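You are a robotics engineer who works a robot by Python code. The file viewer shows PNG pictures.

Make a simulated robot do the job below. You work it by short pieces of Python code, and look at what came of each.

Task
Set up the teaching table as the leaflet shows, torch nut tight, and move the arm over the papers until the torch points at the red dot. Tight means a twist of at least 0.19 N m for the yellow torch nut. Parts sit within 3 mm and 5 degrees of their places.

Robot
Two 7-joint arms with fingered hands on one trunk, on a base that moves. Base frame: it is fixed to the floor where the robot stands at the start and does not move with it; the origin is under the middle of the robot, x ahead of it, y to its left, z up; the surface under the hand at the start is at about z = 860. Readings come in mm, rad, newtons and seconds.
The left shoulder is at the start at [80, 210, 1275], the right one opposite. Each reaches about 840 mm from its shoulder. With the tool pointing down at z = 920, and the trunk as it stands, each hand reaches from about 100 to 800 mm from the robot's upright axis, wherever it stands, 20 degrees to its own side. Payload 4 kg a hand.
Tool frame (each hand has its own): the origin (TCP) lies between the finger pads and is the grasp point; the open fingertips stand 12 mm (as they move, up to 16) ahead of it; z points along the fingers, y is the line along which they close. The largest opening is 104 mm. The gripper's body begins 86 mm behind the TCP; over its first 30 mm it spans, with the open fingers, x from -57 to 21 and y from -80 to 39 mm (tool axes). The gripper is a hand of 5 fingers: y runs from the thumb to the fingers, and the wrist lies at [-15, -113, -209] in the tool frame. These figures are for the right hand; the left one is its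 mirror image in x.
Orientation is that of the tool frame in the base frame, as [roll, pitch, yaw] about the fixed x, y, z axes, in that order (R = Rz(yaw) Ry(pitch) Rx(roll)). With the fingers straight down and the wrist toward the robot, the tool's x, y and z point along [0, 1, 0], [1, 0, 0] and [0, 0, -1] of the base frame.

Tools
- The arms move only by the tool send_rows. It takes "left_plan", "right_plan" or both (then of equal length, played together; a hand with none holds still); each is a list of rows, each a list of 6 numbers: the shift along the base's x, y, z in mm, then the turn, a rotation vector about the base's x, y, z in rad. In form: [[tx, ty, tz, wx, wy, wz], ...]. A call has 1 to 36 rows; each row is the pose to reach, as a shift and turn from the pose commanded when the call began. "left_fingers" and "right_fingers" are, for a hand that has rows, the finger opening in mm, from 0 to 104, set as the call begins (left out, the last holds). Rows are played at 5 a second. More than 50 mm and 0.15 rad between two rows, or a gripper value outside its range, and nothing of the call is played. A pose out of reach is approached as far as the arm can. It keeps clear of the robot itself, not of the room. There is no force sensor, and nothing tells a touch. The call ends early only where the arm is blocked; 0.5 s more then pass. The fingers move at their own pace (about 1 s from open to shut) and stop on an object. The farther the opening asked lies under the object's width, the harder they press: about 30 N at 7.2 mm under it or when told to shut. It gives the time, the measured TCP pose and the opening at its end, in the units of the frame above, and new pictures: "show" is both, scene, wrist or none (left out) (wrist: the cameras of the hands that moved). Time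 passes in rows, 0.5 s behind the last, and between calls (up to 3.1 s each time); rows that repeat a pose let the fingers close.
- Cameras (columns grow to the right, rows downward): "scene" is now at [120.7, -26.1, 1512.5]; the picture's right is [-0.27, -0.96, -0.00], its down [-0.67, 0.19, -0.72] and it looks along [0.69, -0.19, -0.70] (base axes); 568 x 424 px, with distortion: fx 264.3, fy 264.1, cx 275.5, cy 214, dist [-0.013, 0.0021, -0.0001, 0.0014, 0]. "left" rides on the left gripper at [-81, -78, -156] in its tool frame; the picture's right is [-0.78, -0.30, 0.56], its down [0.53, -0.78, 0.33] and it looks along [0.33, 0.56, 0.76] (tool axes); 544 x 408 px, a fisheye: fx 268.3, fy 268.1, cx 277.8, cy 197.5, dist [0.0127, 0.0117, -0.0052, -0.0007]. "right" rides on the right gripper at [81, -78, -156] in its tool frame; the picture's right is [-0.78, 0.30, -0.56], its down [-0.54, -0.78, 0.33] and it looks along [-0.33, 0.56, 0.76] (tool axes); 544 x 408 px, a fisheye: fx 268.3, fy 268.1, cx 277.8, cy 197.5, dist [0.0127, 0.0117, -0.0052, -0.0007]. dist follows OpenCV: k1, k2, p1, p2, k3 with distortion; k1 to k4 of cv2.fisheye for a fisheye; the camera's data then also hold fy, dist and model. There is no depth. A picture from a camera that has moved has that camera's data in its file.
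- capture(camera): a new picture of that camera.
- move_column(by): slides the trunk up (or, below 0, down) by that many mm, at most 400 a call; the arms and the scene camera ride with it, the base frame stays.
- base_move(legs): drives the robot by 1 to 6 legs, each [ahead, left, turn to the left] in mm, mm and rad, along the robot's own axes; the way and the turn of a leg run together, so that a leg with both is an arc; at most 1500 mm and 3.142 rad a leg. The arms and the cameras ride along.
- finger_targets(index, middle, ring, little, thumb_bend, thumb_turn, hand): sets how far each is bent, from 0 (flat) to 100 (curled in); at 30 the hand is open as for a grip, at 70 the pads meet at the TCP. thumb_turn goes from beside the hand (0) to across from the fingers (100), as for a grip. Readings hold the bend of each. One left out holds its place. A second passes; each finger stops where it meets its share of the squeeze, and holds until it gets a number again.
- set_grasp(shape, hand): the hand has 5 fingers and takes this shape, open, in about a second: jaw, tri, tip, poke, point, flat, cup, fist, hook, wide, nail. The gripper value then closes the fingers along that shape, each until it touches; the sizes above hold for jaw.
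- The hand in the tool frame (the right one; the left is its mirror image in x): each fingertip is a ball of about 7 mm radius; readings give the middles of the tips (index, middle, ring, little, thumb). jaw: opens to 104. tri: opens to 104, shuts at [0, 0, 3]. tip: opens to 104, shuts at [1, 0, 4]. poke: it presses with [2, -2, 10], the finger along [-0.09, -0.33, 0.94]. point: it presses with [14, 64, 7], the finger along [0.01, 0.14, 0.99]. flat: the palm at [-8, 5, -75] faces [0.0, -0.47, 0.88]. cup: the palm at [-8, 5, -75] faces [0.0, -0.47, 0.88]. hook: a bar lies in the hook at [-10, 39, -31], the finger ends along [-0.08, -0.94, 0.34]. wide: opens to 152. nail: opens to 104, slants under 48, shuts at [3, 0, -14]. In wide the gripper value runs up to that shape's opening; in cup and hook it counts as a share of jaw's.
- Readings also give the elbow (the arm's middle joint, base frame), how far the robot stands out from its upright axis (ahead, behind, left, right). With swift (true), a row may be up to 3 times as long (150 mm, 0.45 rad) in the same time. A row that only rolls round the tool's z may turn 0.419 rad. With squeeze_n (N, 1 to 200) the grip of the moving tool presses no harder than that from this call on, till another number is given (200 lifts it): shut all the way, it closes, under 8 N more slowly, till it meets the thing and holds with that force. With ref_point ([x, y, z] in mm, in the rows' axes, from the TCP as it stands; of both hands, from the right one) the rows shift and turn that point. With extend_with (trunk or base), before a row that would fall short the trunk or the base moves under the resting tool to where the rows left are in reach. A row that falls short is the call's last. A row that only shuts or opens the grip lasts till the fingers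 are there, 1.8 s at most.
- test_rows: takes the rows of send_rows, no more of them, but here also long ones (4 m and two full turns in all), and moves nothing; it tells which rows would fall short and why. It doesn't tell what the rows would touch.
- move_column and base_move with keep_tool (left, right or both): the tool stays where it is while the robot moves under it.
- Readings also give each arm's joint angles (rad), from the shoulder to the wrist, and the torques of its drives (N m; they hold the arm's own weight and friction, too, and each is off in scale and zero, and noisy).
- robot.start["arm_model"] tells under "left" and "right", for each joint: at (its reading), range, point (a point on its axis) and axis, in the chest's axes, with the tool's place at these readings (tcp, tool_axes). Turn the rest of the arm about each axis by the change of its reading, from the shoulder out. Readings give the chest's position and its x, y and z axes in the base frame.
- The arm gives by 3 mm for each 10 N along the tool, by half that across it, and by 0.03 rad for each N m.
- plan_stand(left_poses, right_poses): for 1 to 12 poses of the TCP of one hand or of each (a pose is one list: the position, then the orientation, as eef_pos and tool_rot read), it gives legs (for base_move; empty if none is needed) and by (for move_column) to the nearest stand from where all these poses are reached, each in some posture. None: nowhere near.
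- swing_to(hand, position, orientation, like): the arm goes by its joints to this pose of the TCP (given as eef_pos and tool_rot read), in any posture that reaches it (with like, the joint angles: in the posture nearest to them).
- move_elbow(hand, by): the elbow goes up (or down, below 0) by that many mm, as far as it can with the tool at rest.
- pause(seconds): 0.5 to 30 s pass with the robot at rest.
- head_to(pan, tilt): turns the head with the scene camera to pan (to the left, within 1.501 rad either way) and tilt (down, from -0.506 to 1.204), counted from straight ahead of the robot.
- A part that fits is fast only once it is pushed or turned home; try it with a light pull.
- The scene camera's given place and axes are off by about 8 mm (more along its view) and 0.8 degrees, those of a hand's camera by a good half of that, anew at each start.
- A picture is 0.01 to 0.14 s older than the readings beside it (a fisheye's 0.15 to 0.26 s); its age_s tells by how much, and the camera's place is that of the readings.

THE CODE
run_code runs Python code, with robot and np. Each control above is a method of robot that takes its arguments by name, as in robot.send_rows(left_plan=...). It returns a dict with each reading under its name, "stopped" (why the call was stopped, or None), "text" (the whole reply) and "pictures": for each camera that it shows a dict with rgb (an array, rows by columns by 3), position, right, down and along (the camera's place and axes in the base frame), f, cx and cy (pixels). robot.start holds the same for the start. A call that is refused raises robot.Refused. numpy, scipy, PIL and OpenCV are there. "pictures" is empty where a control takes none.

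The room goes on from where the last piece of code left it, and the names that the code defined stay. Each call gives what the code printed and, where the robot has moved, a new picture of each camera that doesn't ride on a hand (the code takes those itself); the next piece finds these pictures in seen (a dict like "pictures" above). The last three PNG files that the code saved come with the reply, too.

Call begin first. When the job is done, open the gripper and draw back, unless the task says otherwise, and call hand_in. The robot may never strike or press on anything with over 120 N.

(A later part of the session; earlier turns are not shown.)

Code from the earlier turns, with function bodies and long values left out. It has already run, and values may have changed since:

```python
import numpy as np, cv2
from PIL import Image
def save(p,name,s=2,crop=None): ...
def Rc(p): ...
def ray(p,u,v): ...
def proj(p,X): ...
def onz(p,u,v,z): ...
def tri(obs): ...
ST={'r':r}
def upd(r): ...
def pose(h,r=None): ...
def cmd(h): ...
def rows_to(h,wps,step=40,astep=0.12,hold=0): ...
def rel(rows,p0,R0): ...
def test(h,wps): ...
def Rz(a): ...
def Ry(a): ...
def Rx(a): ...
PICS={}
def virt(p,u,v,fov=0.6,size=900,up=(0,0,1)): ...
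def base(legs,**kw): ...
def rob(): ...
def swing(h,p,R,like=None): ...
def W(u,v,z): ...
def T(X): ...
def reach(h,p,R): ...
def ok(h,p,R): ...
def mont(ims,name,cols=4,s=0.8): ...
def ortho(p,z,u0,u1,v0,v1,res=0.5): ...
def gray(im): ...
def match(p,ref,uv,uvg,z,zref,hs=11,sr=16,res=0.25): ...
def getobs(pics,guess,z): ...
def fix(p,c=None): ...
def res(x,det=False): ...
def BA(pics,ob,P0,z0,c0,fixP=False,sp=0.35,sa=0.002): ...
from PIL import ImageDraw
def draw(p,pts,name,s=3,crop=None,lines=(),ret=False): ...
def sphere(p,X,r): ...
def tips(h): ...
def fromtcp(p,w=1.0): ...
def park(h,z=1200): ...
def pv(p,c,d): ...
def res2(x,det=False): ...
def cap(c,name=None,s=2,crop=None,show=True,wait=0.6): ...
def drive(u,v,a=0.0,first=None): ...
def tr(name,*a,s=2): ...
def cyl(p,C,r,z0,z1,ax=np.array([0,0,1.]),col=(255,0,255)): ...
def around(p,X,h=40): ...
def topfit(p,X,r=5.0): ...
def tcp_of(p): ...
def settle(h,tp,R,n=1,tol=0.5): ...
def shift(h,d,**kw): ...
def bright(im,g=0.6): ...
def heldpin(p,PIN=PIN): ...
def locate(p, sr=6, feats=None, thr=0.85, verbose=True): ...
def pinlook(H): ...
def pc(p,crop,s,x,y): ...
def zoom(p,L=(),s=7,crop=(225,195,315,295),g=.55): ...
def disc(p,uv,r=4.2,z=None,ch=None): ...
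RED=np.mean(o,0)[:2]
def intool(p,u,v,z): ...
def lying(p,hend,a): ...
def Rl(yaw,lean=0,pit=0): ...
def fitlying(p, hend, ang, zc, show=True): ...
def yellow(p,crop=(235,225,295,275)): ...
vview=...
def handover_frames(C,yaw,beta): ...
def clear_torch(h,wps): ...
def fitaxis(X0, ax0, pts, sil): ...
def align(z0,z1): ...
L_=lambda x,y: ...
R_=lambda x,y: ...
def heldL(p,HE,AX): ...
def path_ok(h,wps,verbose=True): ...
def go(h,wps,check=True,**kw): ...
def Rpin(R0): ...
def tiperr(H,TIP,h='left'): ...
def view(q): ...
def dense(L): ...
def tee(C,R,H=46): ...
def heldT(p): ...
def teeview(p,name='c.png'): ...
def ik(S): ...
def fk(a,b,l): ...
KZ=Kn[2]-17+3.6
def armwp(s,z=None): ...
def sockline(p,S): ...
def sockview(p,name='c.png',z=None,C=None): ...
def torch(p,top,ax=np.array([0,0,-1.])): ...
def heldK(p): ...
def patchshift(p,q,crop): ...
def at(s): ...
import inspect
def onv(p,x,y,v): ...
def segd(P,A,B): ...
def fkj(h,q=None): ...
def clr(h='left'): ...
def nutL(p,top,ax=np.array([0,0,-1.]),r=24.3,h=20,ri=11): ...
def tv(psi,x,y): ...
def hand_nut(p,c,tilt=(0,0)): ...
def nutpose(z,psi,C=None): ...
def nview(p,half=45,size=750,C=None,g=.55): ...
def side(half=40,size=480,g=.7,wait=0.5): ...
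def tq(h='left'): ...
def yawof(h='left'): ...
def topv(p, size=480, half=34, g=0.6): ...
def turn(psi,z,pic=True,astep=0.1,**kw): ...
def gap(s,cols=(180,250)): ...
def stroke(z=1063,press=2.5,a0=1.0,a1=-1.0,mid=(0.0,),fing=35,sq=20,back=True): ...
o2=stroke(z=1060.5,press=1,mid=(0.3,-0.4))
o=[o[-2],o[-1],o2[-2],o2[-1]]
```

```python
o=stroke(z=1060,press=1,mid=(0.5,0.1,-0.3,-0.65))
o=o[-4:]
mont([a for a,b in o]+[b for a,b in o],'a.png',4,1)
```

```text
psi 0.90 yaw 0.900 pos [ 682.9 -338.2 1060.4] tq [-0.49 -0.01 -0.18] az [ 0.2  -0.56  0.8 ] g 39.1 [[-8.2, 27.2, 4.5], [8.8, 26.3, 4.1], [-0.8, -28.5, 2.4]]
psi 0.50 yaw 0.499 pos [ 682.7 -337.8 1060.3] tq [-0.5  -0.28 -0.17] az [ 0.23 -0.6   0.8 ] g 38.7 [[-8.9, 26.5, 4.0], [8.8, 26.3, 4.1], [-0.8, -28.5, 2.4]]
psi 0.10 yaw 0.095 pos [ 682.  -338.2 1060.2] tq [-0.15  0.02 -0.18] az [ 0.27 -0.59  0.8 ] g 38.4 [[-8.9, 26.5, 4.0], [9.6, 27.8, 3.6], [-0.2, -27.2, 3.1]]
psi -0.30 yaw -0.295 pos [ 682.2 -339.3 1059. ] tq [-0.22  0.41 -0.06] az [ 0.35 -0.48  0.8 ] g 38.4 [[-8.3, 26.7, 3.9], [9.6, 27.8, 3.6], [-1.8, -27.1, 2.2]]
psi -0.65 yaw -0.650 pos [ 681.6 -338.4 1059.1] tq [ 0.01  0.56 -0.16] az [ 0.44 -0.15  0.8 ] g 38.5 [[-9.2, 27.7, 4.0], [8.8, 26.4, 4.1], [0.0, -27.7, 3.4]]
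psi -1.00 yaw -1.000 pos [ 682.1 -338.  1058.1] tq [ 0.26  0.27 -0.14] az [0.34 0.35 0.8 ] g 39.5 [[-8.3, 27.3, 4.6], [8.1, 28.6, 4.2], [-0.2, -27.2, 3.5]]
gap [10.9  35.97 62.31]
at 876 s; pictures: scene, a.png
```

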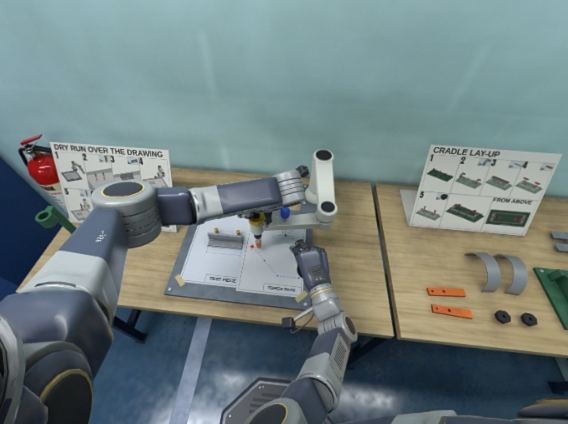

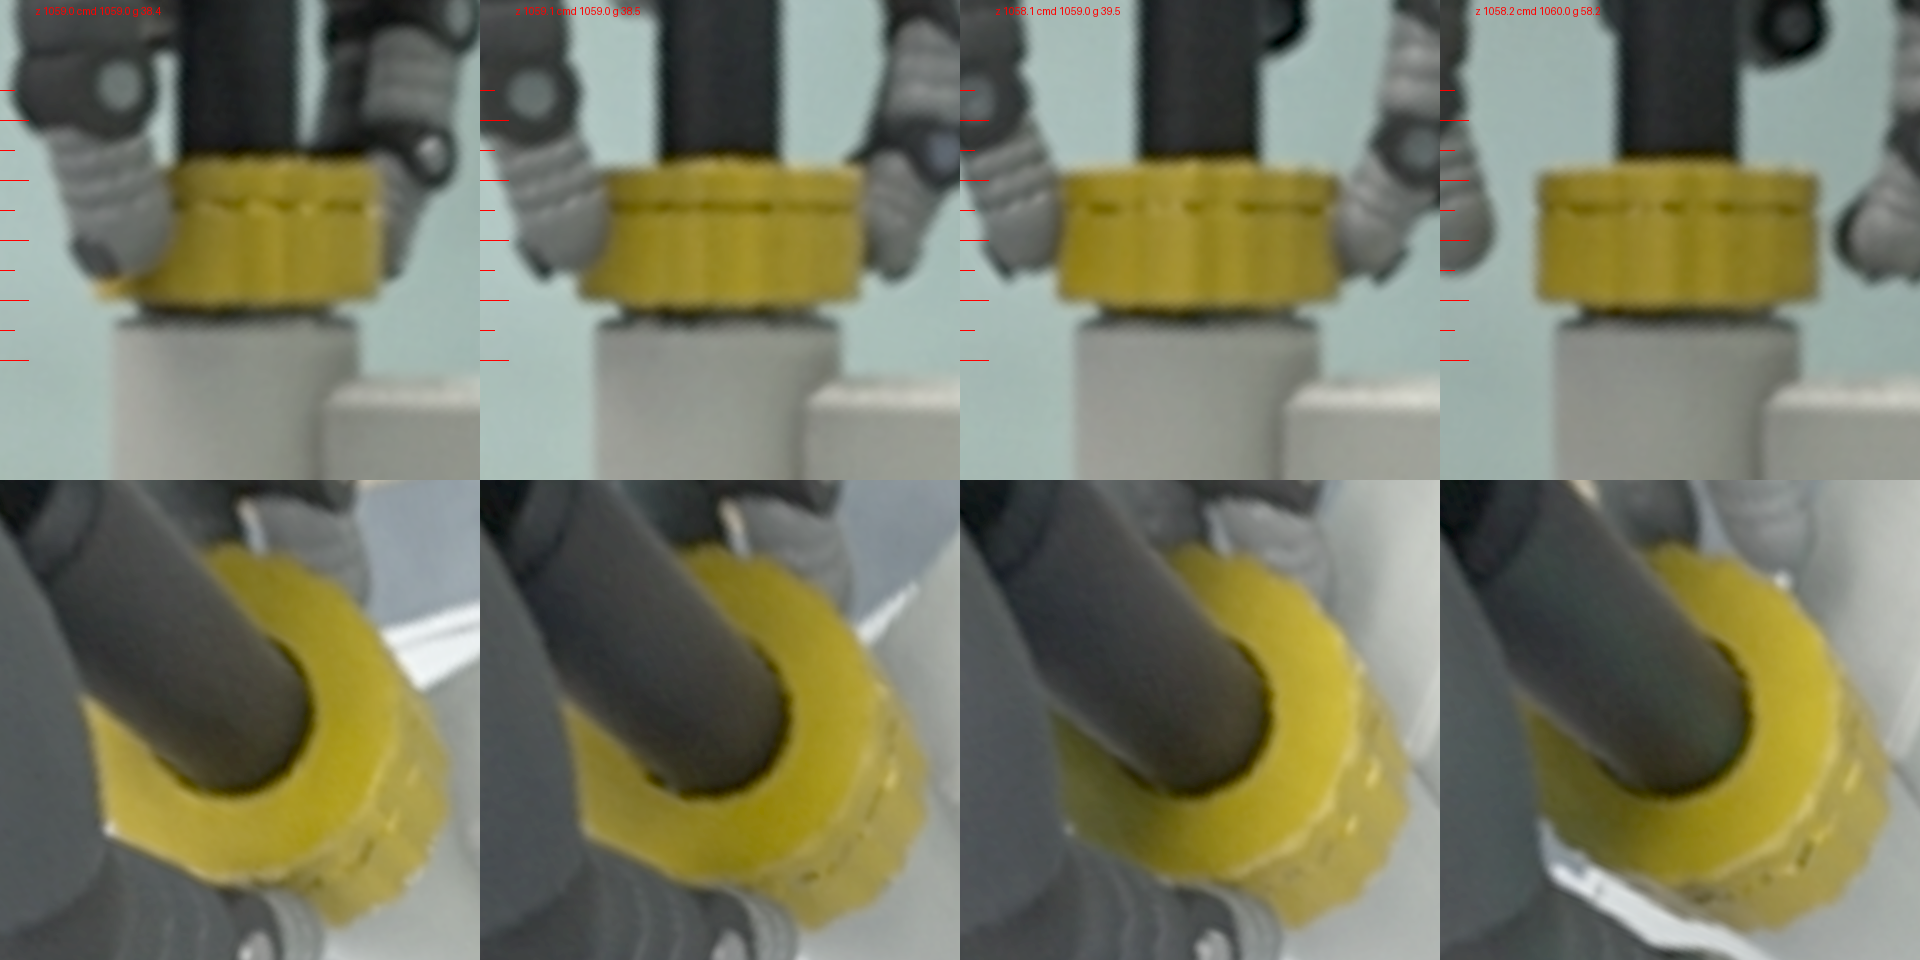

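```python
print(T(ST['r']['left_elbow']))
r=upd(robot.move_elbow(hand='left',by=-90));print(T(r['left_elbow']),T(r['left_eef_pos']),r['left_joint angles'])
o=stroke(z=1059.5,press=1,mid=(0.5,0.1,-0.3,-0.65))
o=o[-4:]
mont([a for a,b in o]+[b for a,b in o],'a.png',4,1)
```

```text
[ 460.001 -172.731 1335.   ]
[ 412.71  -200.777 1246.7  ] [ 683.407 -338.469 1060.7  ] [0.115, 0.878, -1.129, 1.119, 0.134, -1.74, 1.763]
psi 0.90 yaw 0.903 pos [ 683.4 -338.4 1060.6] tq [-0.13 -0.28 -0.24] az [-0.03 -0.6   0.8 ] g 38.9 [[-9.0, 27.3, 4.1], [9.4, 28.5, 4.7], [-1.4, -28.0, 2.5]]
psi 0.50 yaw 0.502 pos [ 681.8 -337.9 1059.2] tq [-0.38 -0.09 -0.21] az [-0.06 -0.59  0.8 ] g 39.0 [[-8.4, 26.5, 4.1], [9.4, 28.5, 4.7], [0.4, -28.0, 3.3]]
psi 0.10 yaw 0.110 pos [ 682.7 -337.8 1059.2] tq [-0.21  0.47 -0.29] az [-0.05 -0.5   0.8 ] g 39.2 [[-8.4, 26.5, 4.1], [8.4, 26.5, 3.3], [-2.0, -28.2, 3.4]]
psi -0.30 yaw -0.285 pos [ 682.5 -337.5 1059.9] tq [ 0.41  1.08 -0.28] az [-0.01 -0.29  0.79] g 39.1 [[-8.2, 28.1, 4.2], [8.8, 25.9, 4.6], [-0.3, -27.1, 2.7]]
psi -0.65 yaw -0.647 pos [ 683.4 -336.  1059.4] tq [ 0.45  0.74 -0.14] az [0.06 0.02 0.8 ] g 31.8 [[-8.0, 23.9, 4.2], [8.1, 21.2, 3.6], [1.4, -22.6, 2.6]]
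psi -1.00 yaw -0.997 pos [ 682.  -337.2 1058.9] tq [ 0.51  0.35 -0.15] az [0.1  0.35 0.8 ] g 36.5 [[-7.8, 25.6, 4.1], [7.9, 25.4, 3.2], [-0.1, -25.5, 2.4]]
gap [11.82 38.49 64.59]
at 896 s; pictures: scene, a.png
```

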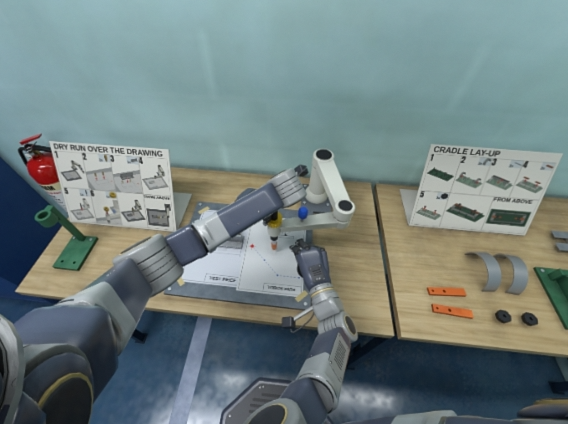

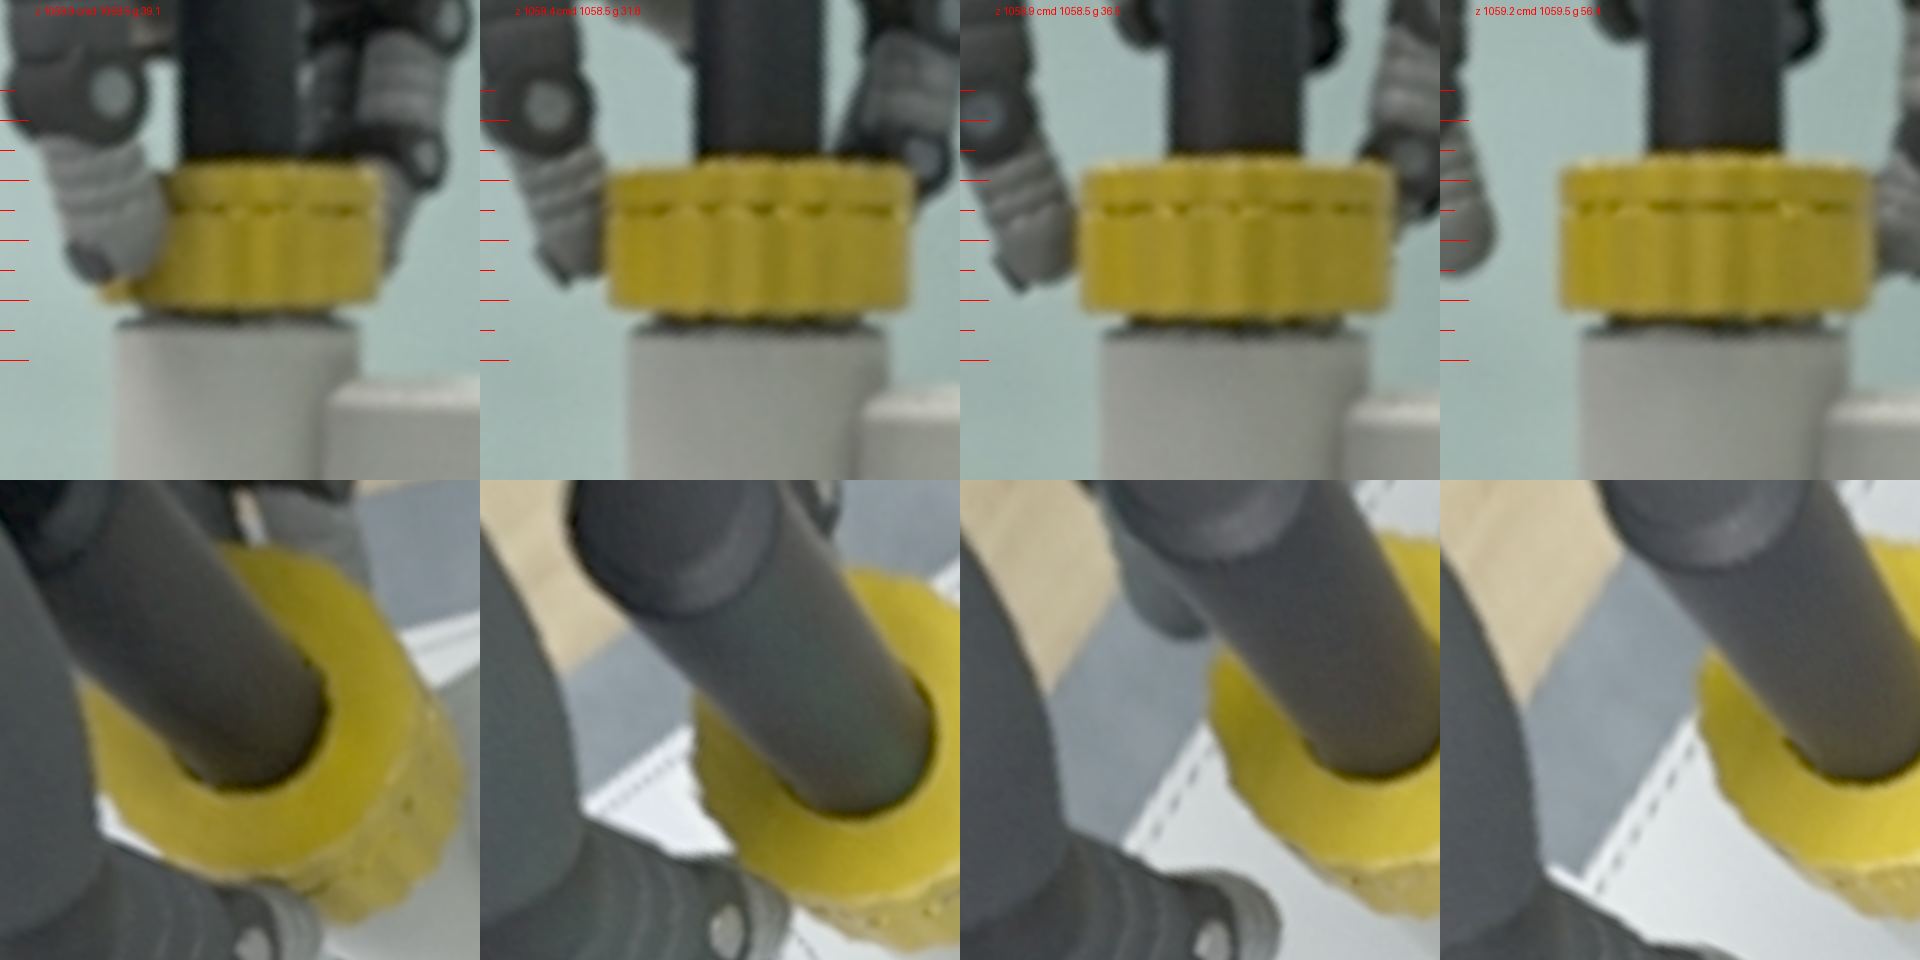

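```python
q=cap('right','sv1');p=cap('left','lv1',wait=0)
s=cap('scene',wait=0);save(s,'a.png',5,(200,130,380,300))
print(T(pose('left')[0]),T(pose('right')[0]),ST['r']['left_fingertips'])
```

```text
[ 681.192 -337.178 1060.4  ] [ 604.428 -458.292 1030.6  ] [[-9.1, 37.3, 2.9], [8.0, 36.1, 3.4], [25.0, -7.1, -55.3], [35.9, -7.4, -62.3], [-0.9, -36.9, 3.0]]
at 897 s; pictures: scene, sv1.png, lv1.png, a.png
```

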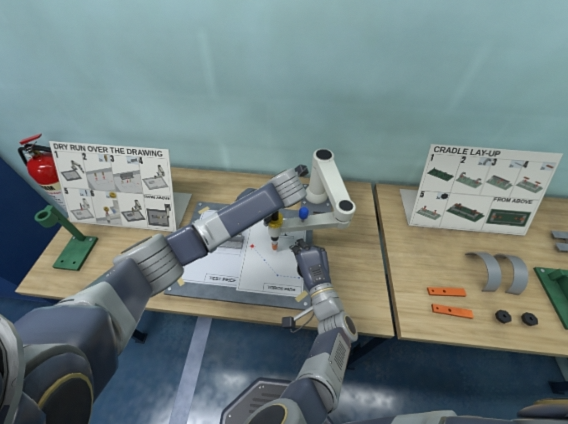

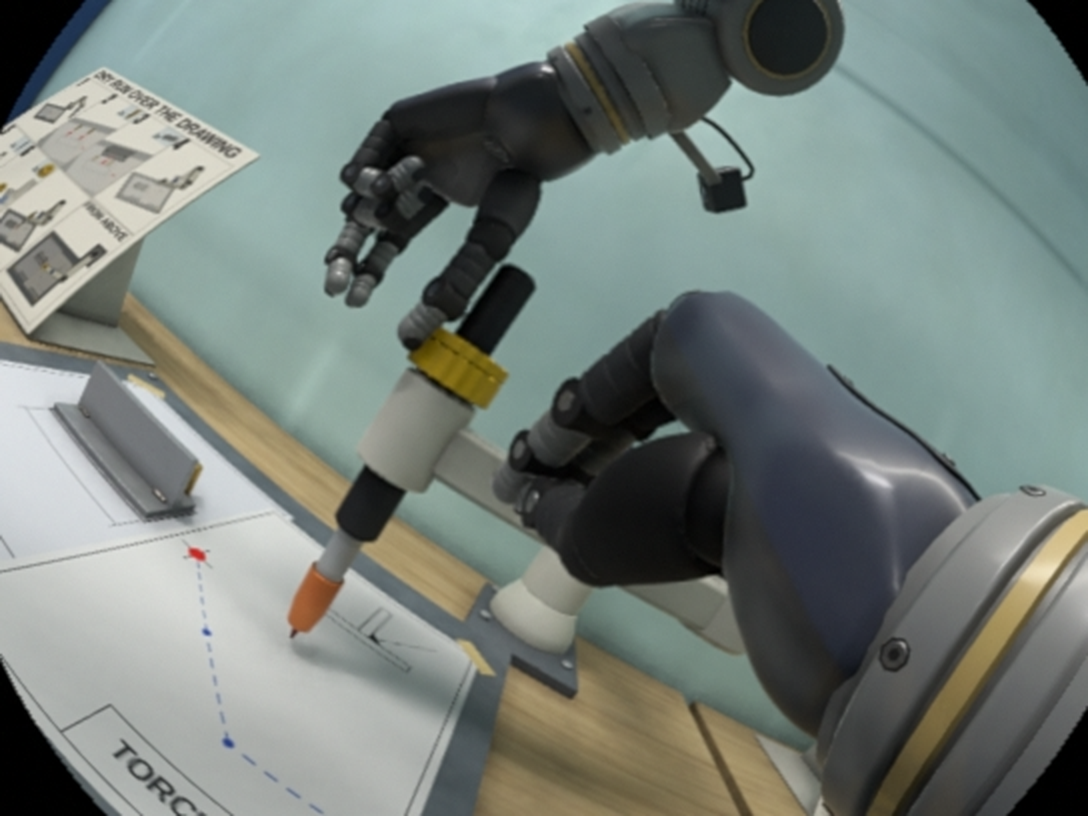

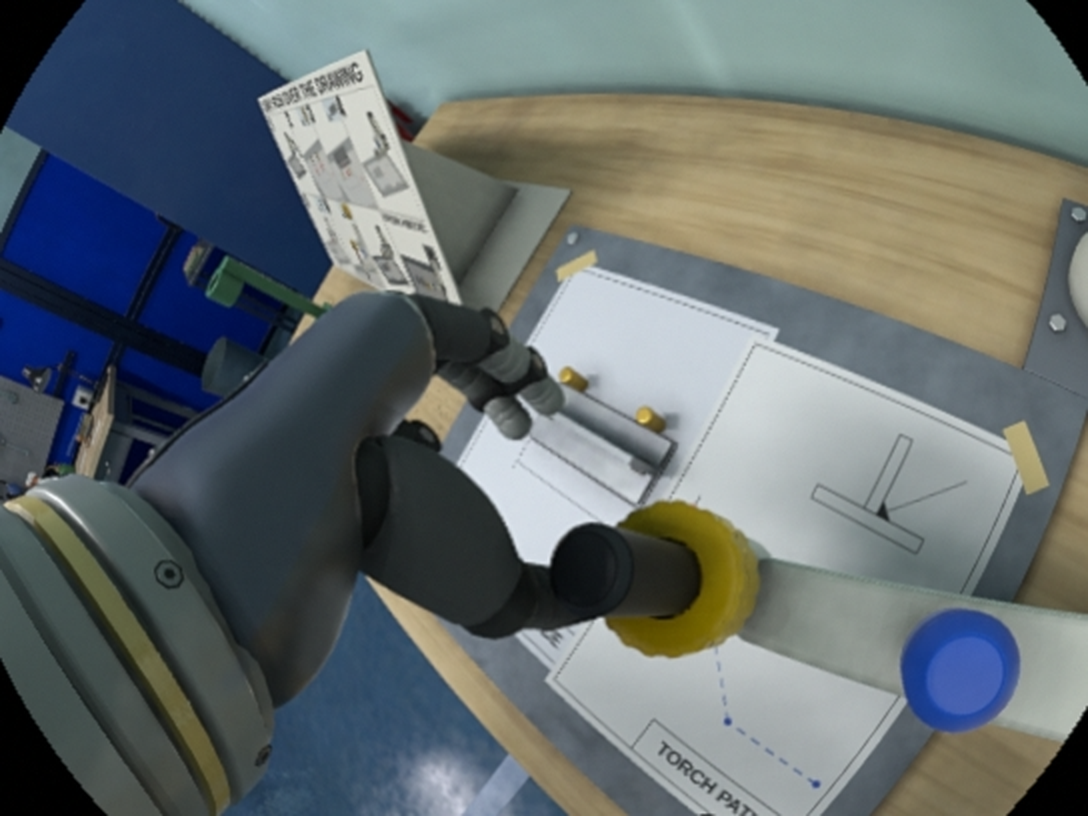

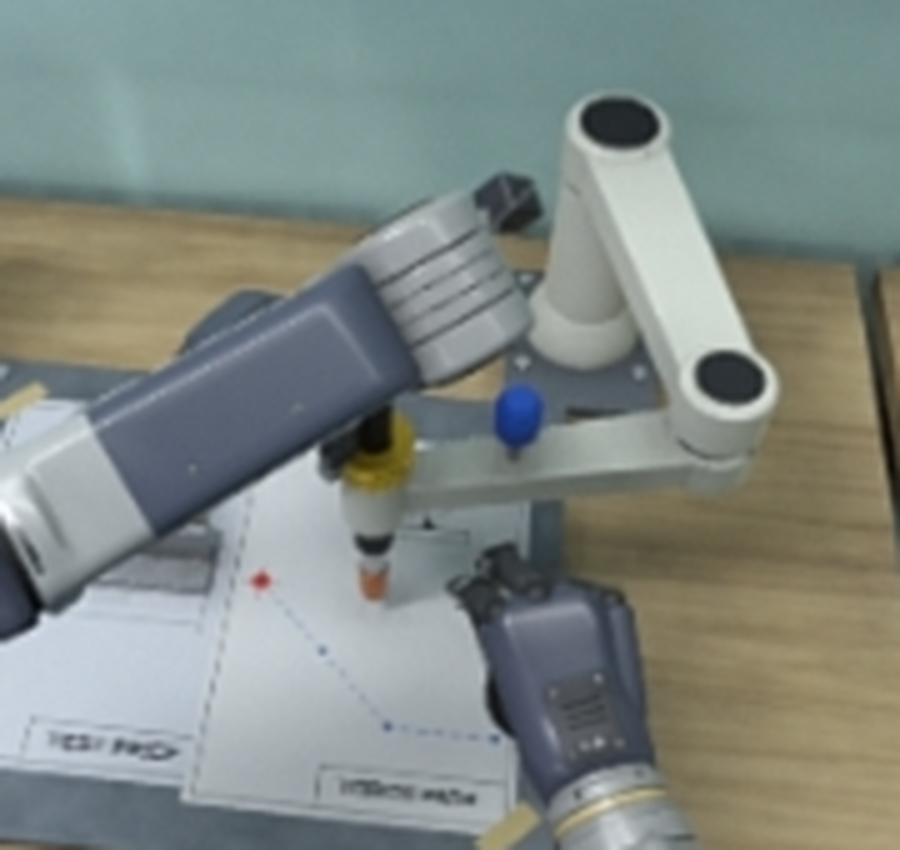

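```python
X=onz(PICS['lv1'],591/2-.25,568/2-.25,1109.5);print('rod now',T(X))
shift('left',[0,10,0],step=5)
shift('left',[0,0,80],step=20)
shift('right',[-15,-48,0],step=20)
S=T(X)
go('left',(W(*(np.r_[S[:2],1150]+tv(.6,10,8))),Rl(.6)),fing=62)
p=cap('left','r2');l=locate(p)
```

```text
rod now [ 680.126 -392.658 1109.5  ]
left at [ 682.475 -328.47  1059.8  ] err [0.069 0.873 0.3  ] [-0.    -0.003 -0.004] grip 58.9 elb [ 410. -188. 1248.] t 897.6
left at [ 683.067 -328.571 1141.4  ] err [0.661 0.772 1.9  ] [ 0.003 -0.001 -0.001] grip 58.0 elb [ 428. -188. 1274.] t 898.8
right at [ 589.974 -506.142 1031.4  ] err [-0.026  1.858  1.4  ] [ 0.     0.002 -0.001] grip 0.1 elb [ 176. -466. 1220.] t 900.4
left at [ 680.557 -378.358 1149.2  ] err [-0.525  1.53  -0.8  ] [0.006 0.005 0.002] grip 60.7 elb [ 431. -181. 1276.] t 902.1
locate ['b1', 'b2', 'weld', 't1'] d [-0.229 -0.619 -0.056] [-0.  0. -0.] res 0.05
at 903 s; pictures: scene, r2.png
```

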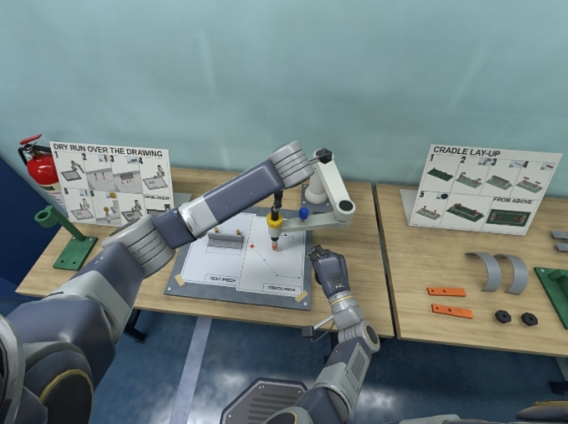

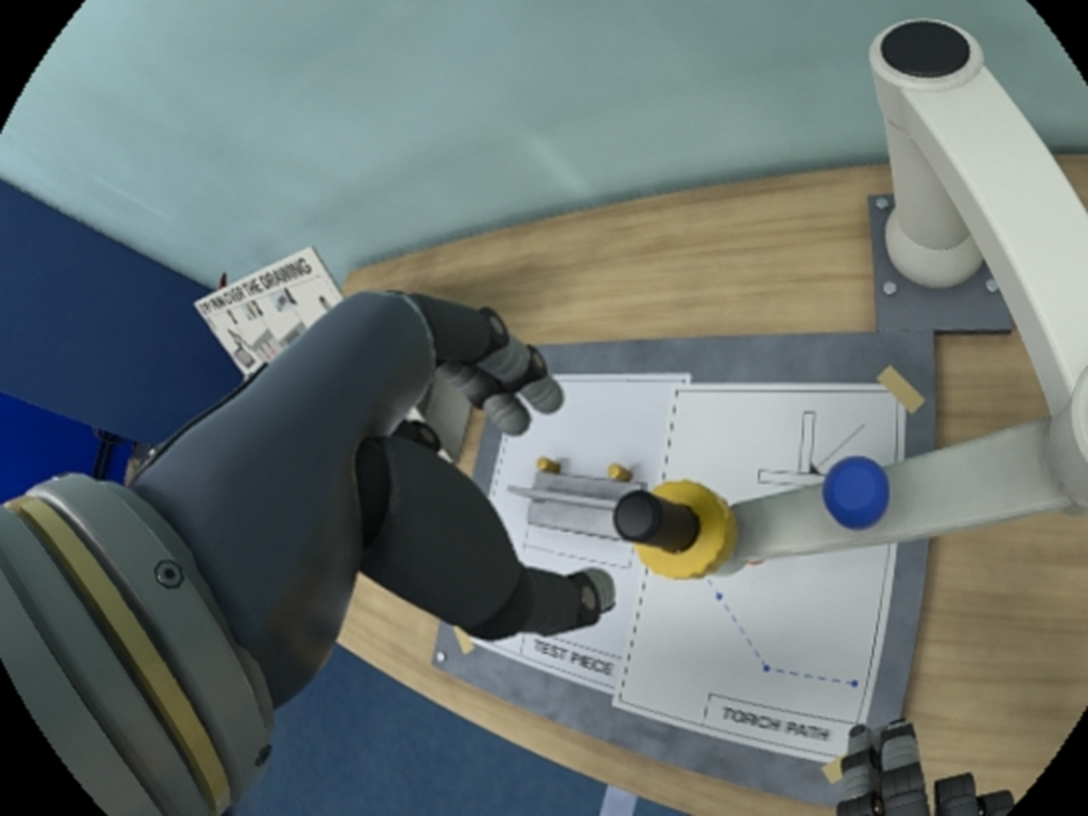

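```python
X=onz(l,637/2-.25,516/2-.25,1109.5);print(T(X))
CEN=T(X);CEN[:2]=(T(X)[:2]+S[:2])/2;ROD=CEN.copy()
def side(half=40,size=480,g=.7,wait=0.5):
    q=cap('right',wait=wait)
    im=Image.fromarray(bright(vview(q,W(CEN[0],CEN[1],1055),half,size),g));d=ImageDraw.Draw(im)
    t=T(pose('left')[0]);d.text((35,5),'z %.1f yaw %.3f g %.1f'%(t[2],yawof(),ST['r']['left_grip_width']),fill=(255,0,0))
    return np.asarray(im)
go('left',nutpose(1125,0.0,CEN))
p=cap('left');a=nview(p,50,480)
go('left',nutpose(1059.5,-0.45,CEN),step=15)
p=cap('left');b=nview(p,50,480)
BL=[]
for psi in np.arange(-0.5,-0.81,-0.05):
    r=go('left',nutpose(1059.5,psi,CEN),quiet=True);BL.append(np.r_[psi,yawof()-psi,r['left_joint torques']])
BL=np.array(BL);print(BL.round(3));print(BL.mean(0).round(3))
go('left',nutpose(1059.5,-0.45,CEN));go('left',nutpose(1059.5,-0.5,CEN))
mont([a,b,side(),topv(cap('left',wait=0))],'a.png',4,1)
```

```text
[ 678.757 -394.188 1109.5  ]
left at [ 679.876 -393.052 1124.5  ] err [ 1.134  0.47  -0.5  ] [-0.002  0.002 -0.003] grip 60.7 elb [ 404. -135. 1265.] t 904.1
nut top [ 680.155 -393.227 1129.126] off [0.713 0.195] ax [-0.002 -0.001 -1.   ]
left at [ 679.599 -392.295 1060.7  ] err [0.832 0.913 1.2  ] [-0.    -0.005 -0.004] grip 60.7 elb [ 376. -106. 1255.] t 906.8
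nut top [ 679.753 -392.445 1064.761] off [0.312 0.978] ax [ 0.005  0.    -1.   ]
[[-0.5    0.001  0.83  10.99   3.18   4.25  -0.01   0.96  -0.18 ]
 [-0.55  -0.002  0.55  11.66   3.73   3.35   0.13   0.89  -0.25 ]
 [-0.6    0.004  0.9   11.17   3.27   4.39   0.1    0.89  -0.17 ]
 [-0.65   0.001  1.64  11.43   3.89   4.2    0.2    0.81  -0.06 ]
 [-0.7   -0.004  0.68  10.99   3.81   3.94   0.19   0.96  -0.16 ]
 [-0.75  -0.001  1.05  11.57   3.73   3.71   0.3    0.92  -0.2  ]
 [-0.8    0.003  0.69  11.51   4.13   3.76   0.29   0.75  -0.15 ]]
[-0.65   0.     0.906 11.331  3.677  3.943  0.171  0.883 -0.167]
left at [ 678.623 -393.853 1059.8  ] err [-0.144 -0.645  0.3  ] [-0.007 -0.003  0.006] grip 60.7 elb [ 378. -108. 1258.] t 912.3
left at [ 678.231 -393.178 1059.7  ] err [-0.548 -0.003  0.2  ] [0.004 0.003 0.003] grip 60.7 elb [ 383. -105. 1262.] t 912.8
at 913 s; pictures: scene, a.png
```

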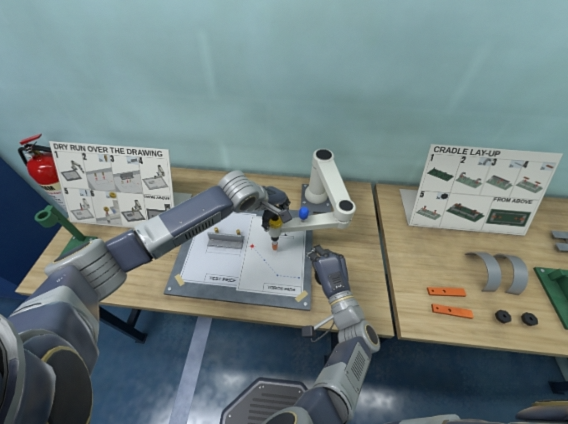

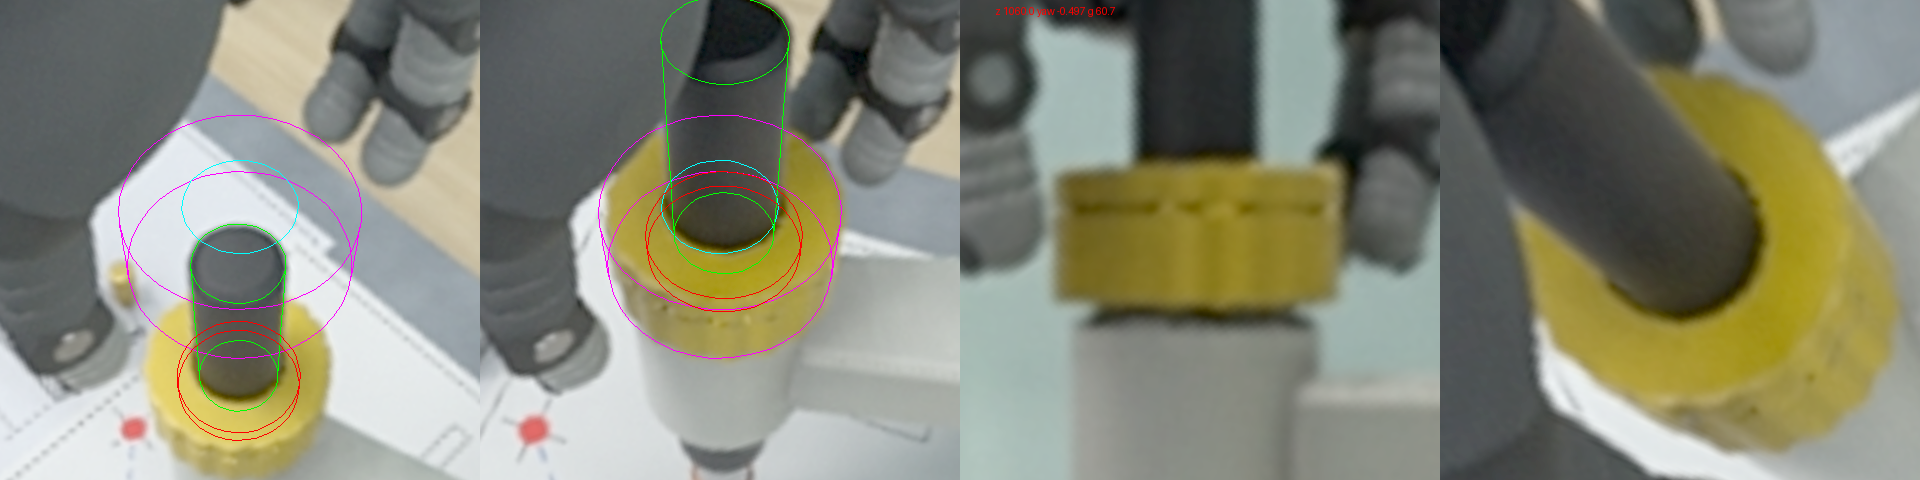

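```python
def twist(psis,z=1059.5,gmin=None):
    out=[];g0=ST['r']['left_grip_width'];gmin=gmin or g0-2.0
    for psi in psis:
        r=go('left',nutpose(z,psi,CEN),quiet=True)
        print('psi %.2f lag %.3f'%(psi,yawof()-psi),'tq',r['left_joint torques'],'g',r['left_grip_width'],T(pose('left')[0]).round(1),np.array(r['left_fingertips'])[[0,1,4],:2].round(1).tolist())
        out.append((side(wait=0),topv(cap('left',wait=0))))
        if r['left_grip_width']<gmin: print('stop');break
    return out
r=go('left',(None,None),hold=5,fing=29,squeeze_n=40);print(r['left_fingertips'],r['left_joint torques'])
o=[(side(wait=0.5),topv(cap('left',wait=0)))]
o+=twist([-0.55,-0.6,-0.65])
mont([a for a,b in o]+[b for a,b in o],'a.png',len(o),1)
```

```text
left at [ 678.099 -393.358 1060.   ] err [-0.68  -0.183  0.5  ] [0.003 0.001 0.003] grip 34.9 elb [ 384. -105. 1262.] t 915.6
[[-8.9, 25.6, 3.7], [8.4, 26.7, 4.2], [24.8, -4.7, -64.3], [37.0, -5.7, -70.6], [0.6, -28.0, 3.1]] [1.07, 11.38, 3.77, 4.09, -0.4, 0.76, -0.12]
psi -0.55 lag 0.007 tq [0.46, 10.04, 3.31, 4.59, 0.1, 0.91, -0.16] g 35.2 [ 678.7 -392.9 1060. ] [[-9.0, 26.2], [8.5, 26.5], [-1.5, -27.6]]
psi -0.60 lag 0.009 tq [-0.27, 10.53, 3.47, 4.84, 0.37, 0.74, -0.26] g 35.2 [ 680.5 -391.8 1059.8] [[-9.0, 26.2], [8.5, 26.5], [-2.6, -28.0]]
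psi -0.65 lag 0.011 tq [-0.56, 10.34, 3.14, 5.04, 0.34, 0.87, -0.34] g 35.2 [ 680.5 -392.  1059.9] [[-9.0, 26.2], [10.5, 26.6], [-4.4, -27.9]]
at 918 s; pictures: scene, a.png
```

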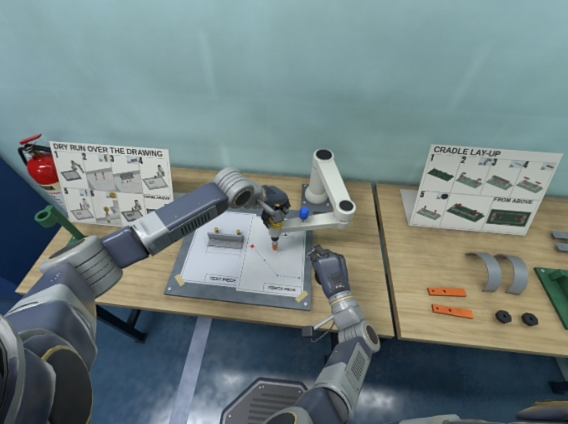

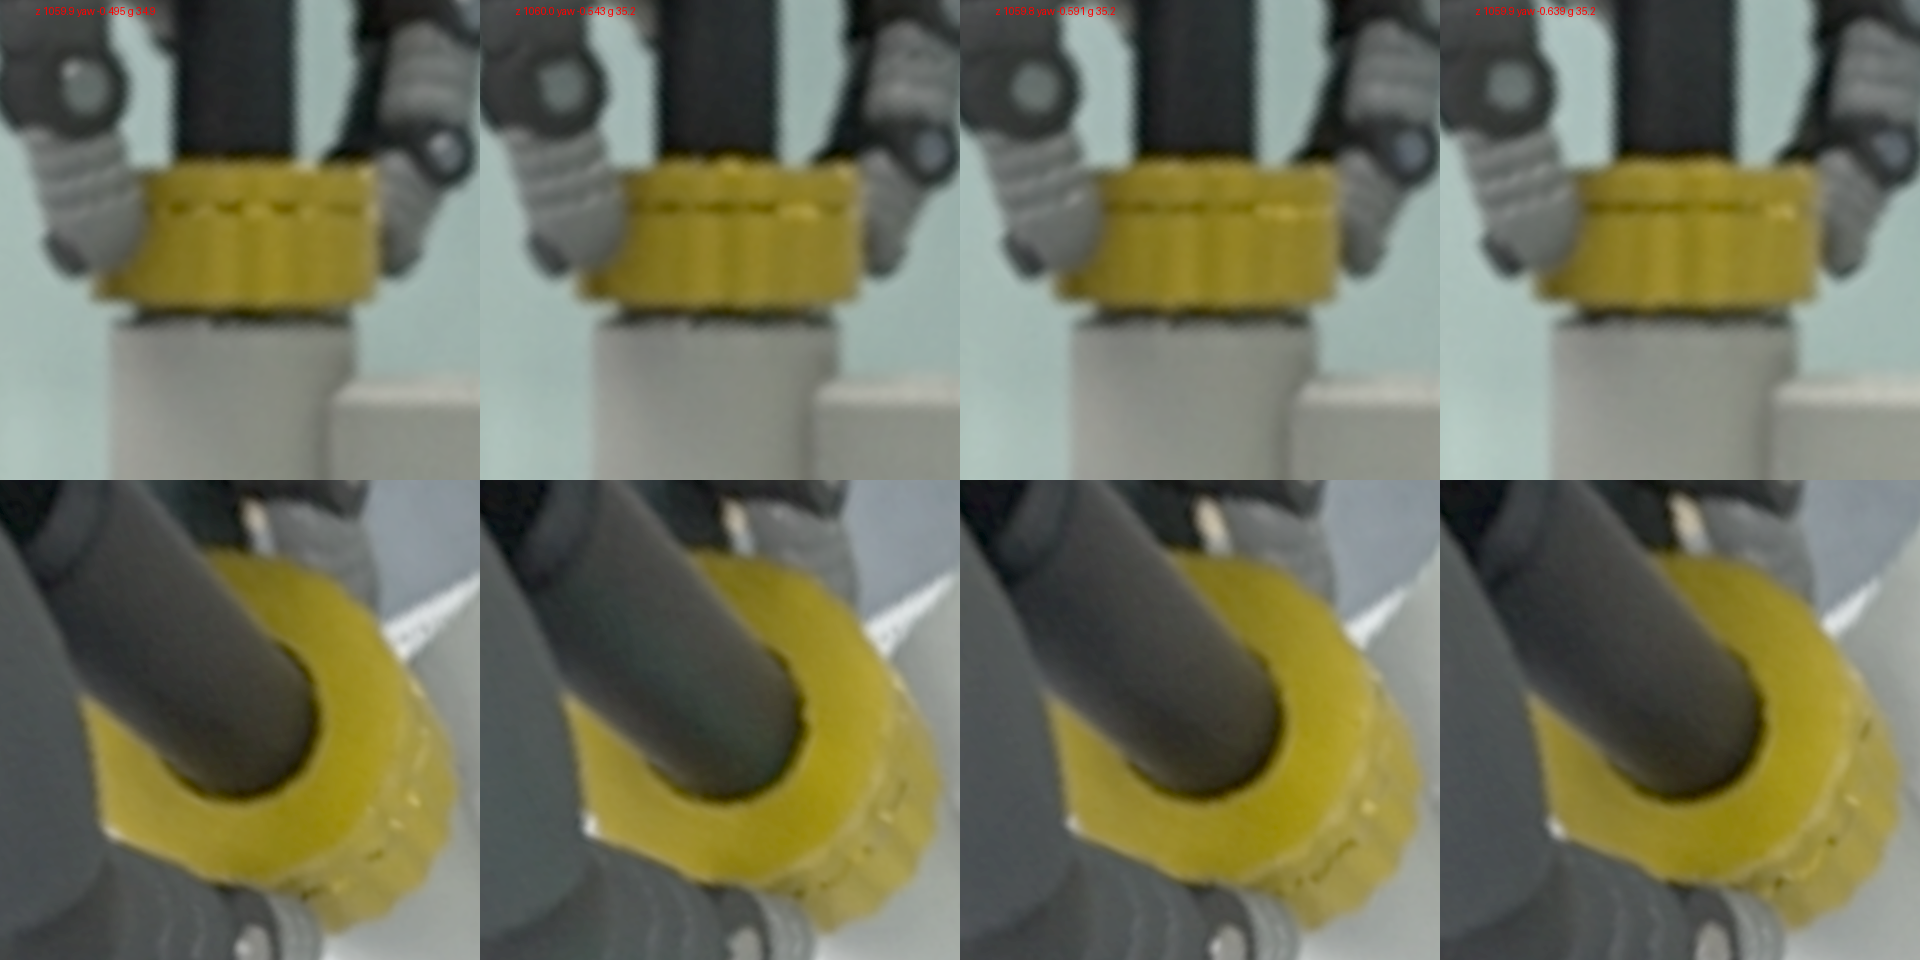

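```python
o=o[-1:]+twist([-0.70,-0.75])
TQ=[]
for i in range(4):
    r=go('left',(None,None),quiet=True);TQ.append(np.r_[yawof()+0.75,r['left_joint torques'],r['left_grip_width'],r['left_fingertips'][4][0]])
print(np.array(TQ).round(3))
o.append((side(wait=0),topv(cap('left',wait=0))))
mont([a for a,b in o]+[b for a,b in o],'a.png',len(o),1)
```

```text
psi -0.70 lag 0.020 tq [-0.52, 10.75, 2.82, 4.45, 0.3, 0.84, -0.56] g 35.2 [ 680.7 -391.9 1059.9] [[-9.0, 26.2], [10.2, 25.2], [-4.4, -27.9]]
psi -0.75 lag 0.022 tq [-0.76, 10.49, 3.0, 5.14, 0.58, 0.78, -0.6] g 35.3 [ 680.1 -392.3 1059.5] [[-7.7, 27.0], [10.2, 25.2], [-4.4, -27.9]]
[[ 0.023 -0.65  10.73   3.21   5.24   0.42   0.73  -0.63  35.3   -4.4  ]
 [ 0.015 -1.11  10.76   2.94   5.36   0.98   0.63  -0.44  34.4    5.6  ]
 [ 0.014 -0.6   10.38   2.74   5.34   0.92   0.6   -0.39  34.4    4.9  ]
 [ 0.012 -1.    10.55   2.7    5.15   0.93   0.68  -0.39  34.5    4.9  ]]
at 921 s; pictures: scene, a.png
```

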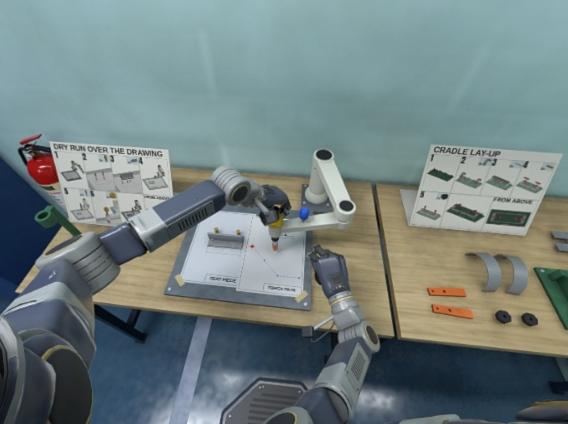

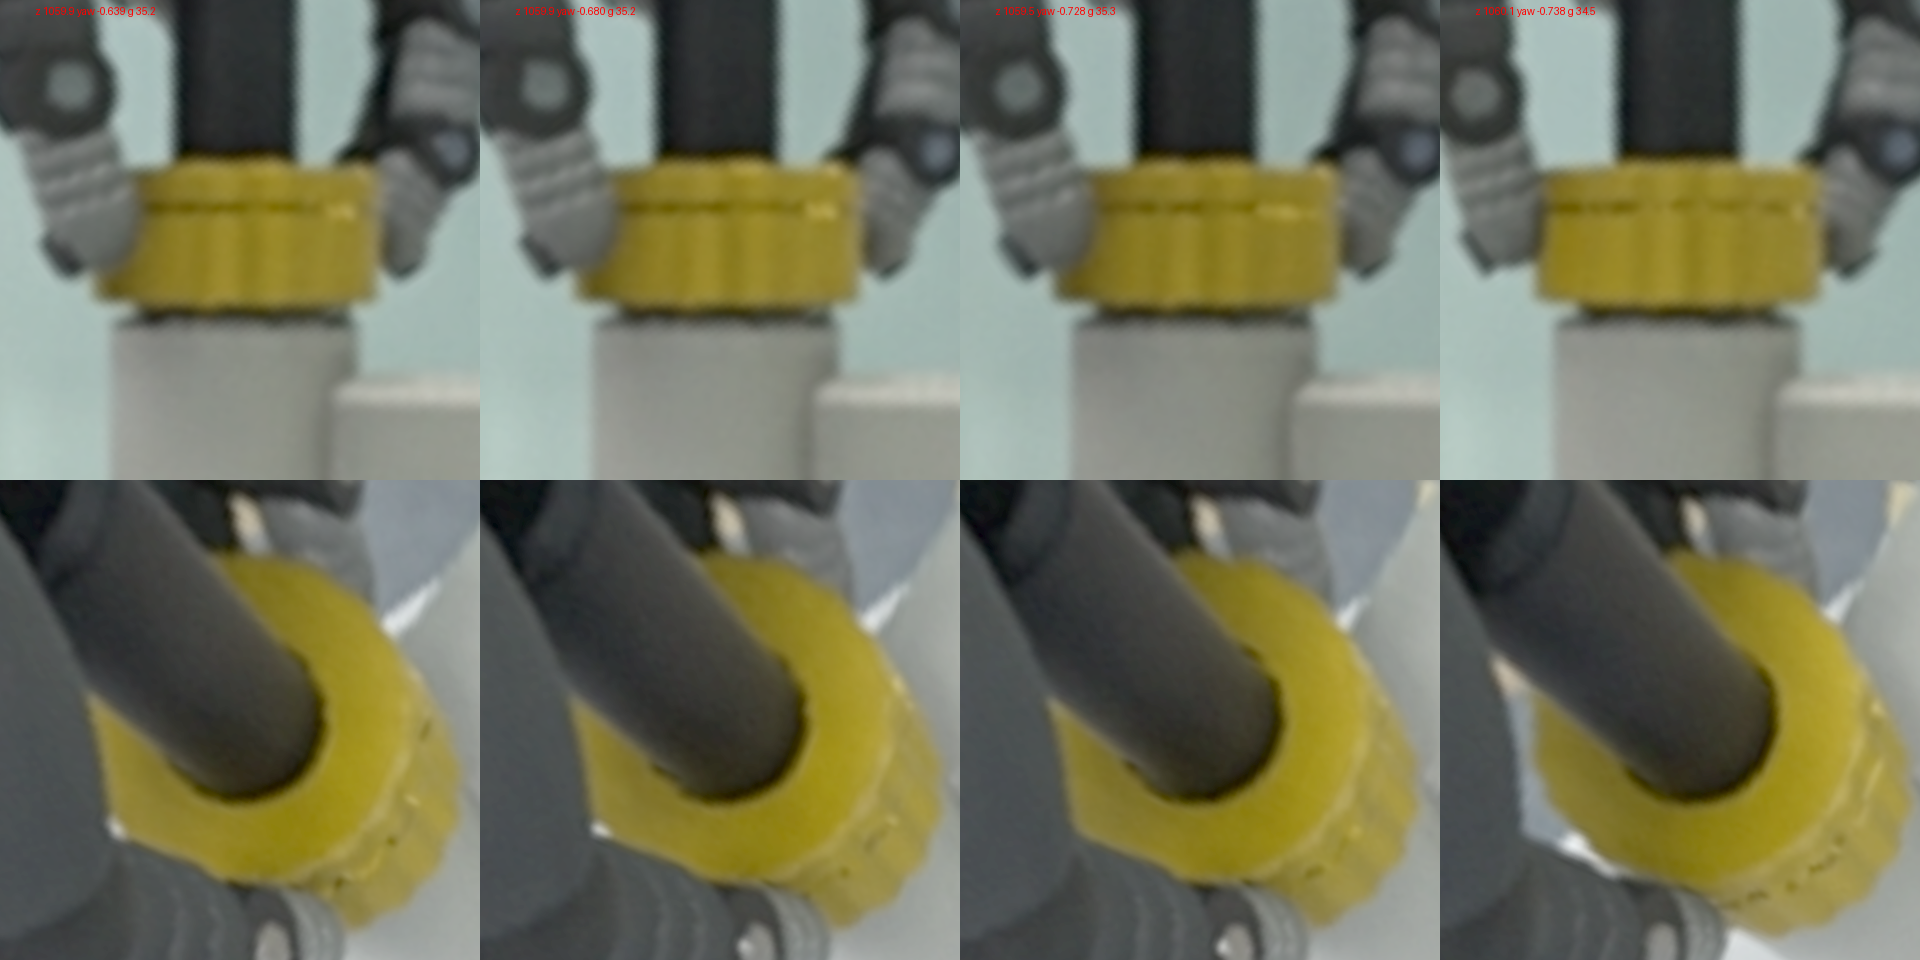

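```python
P,A=fkj('left');tcp=pose('left')[0]
r=go('left',(None,None),hold=3,fing=64)
J=np.c_[np.cross(A,(tcp-P[:7])/1000),A]
load=np.mean([[-0.52,10.75,2.82,4.45,0.3,0.84,-0.56],[-0.76,10.49,3.0,5.14,0.58,0.78,-0.6],[-0.65,10.73,3.21,5.24,0.42,0.73,-0.63]],0)
d=load-BL[3:,2:].mean(0);w=1/np.array([.3,.3,.3,.3,.08,.08,.04])
for cols in([0,1,2,5],[0,1,2,3,4,5]):
    x=np.linalg.lstsq(J[:,cols]*w[:,None],d*w,rcond=None)[0];C=np.linalg.inv((J[:,cols]*w[:,None]).T@(J[:,cols]*w[:,None]))
    print(x.round(2),np.sqrt(np.diag(C)).round(2))
mont([side(),topv(cap('left',wait=0))],'a.png',2,1)
```

```text
left at [ 678.279 -393.49  1059.6  ] err [-0.582 -0.471  0.1  ] [ 0.001 -0.005  0.   ] grip 63.1 elb [ 388.  -95. 1276.] t 922.8
[-0.59 -1.38 -0.79 -0.64] [0.57 0.36 0.76 0.05]
[-0.65 -2.22 -0.41  0.28  0.01 -0.5 ] [1.81 0.73 0.81 0.19 0.37 0.16]
at 923 s; pictures: scene, a.png
```

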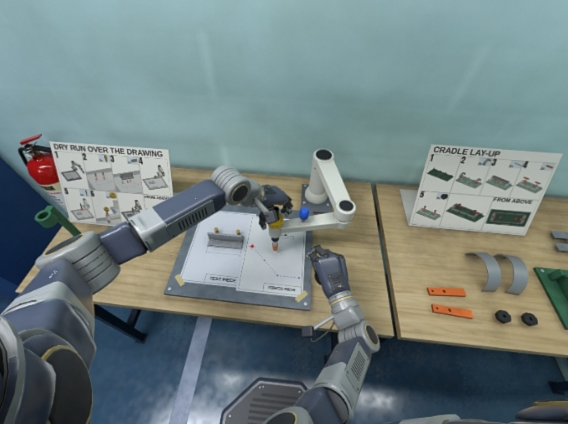

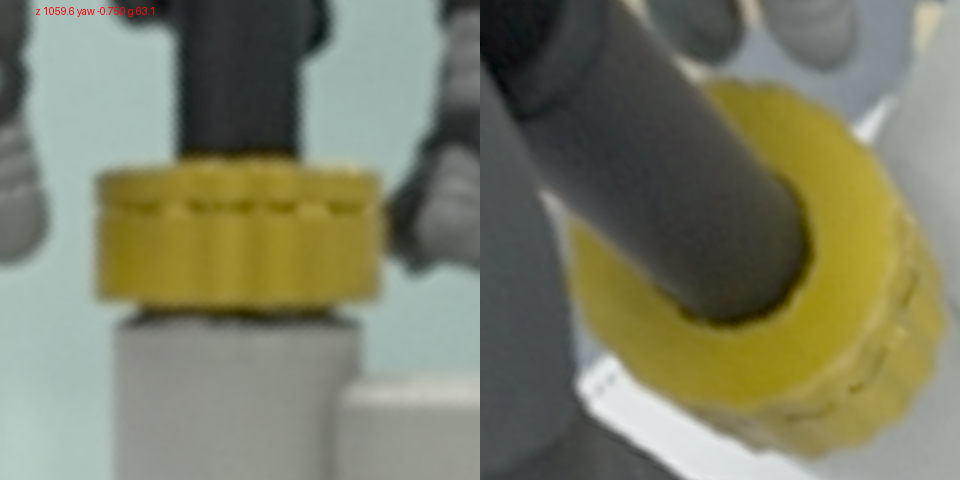

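```python
shift('left',[0,0,85],step=15)
p=cap('left','m0');lm0=locate(p)
q=cap('right','m1',wait=0);lm1=locate(q)
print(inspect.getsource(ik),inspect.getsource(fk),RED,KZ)
```

```text
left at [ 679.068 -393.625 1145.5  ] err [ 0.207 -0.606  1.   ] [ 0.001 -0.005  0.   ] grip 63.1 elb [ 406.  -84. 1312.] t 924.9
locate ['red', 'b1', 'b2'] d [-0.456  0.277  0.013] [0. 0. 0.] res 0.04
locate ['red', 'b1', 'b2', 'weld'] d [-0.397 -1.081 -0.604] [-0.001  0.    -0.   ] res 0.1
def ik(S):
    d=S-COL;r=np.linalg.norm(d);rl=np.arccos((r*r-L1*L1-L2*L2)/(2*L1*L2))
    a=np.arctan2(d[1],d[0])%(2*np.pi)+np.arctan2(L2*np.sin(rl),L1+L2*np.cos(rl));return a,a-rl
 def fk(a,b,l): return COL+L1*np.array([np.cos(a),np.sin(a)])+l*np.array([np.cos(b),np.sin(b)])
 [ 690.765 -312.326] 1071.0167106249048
at 926 s; pictures: scene, m0.png, m1.png
```

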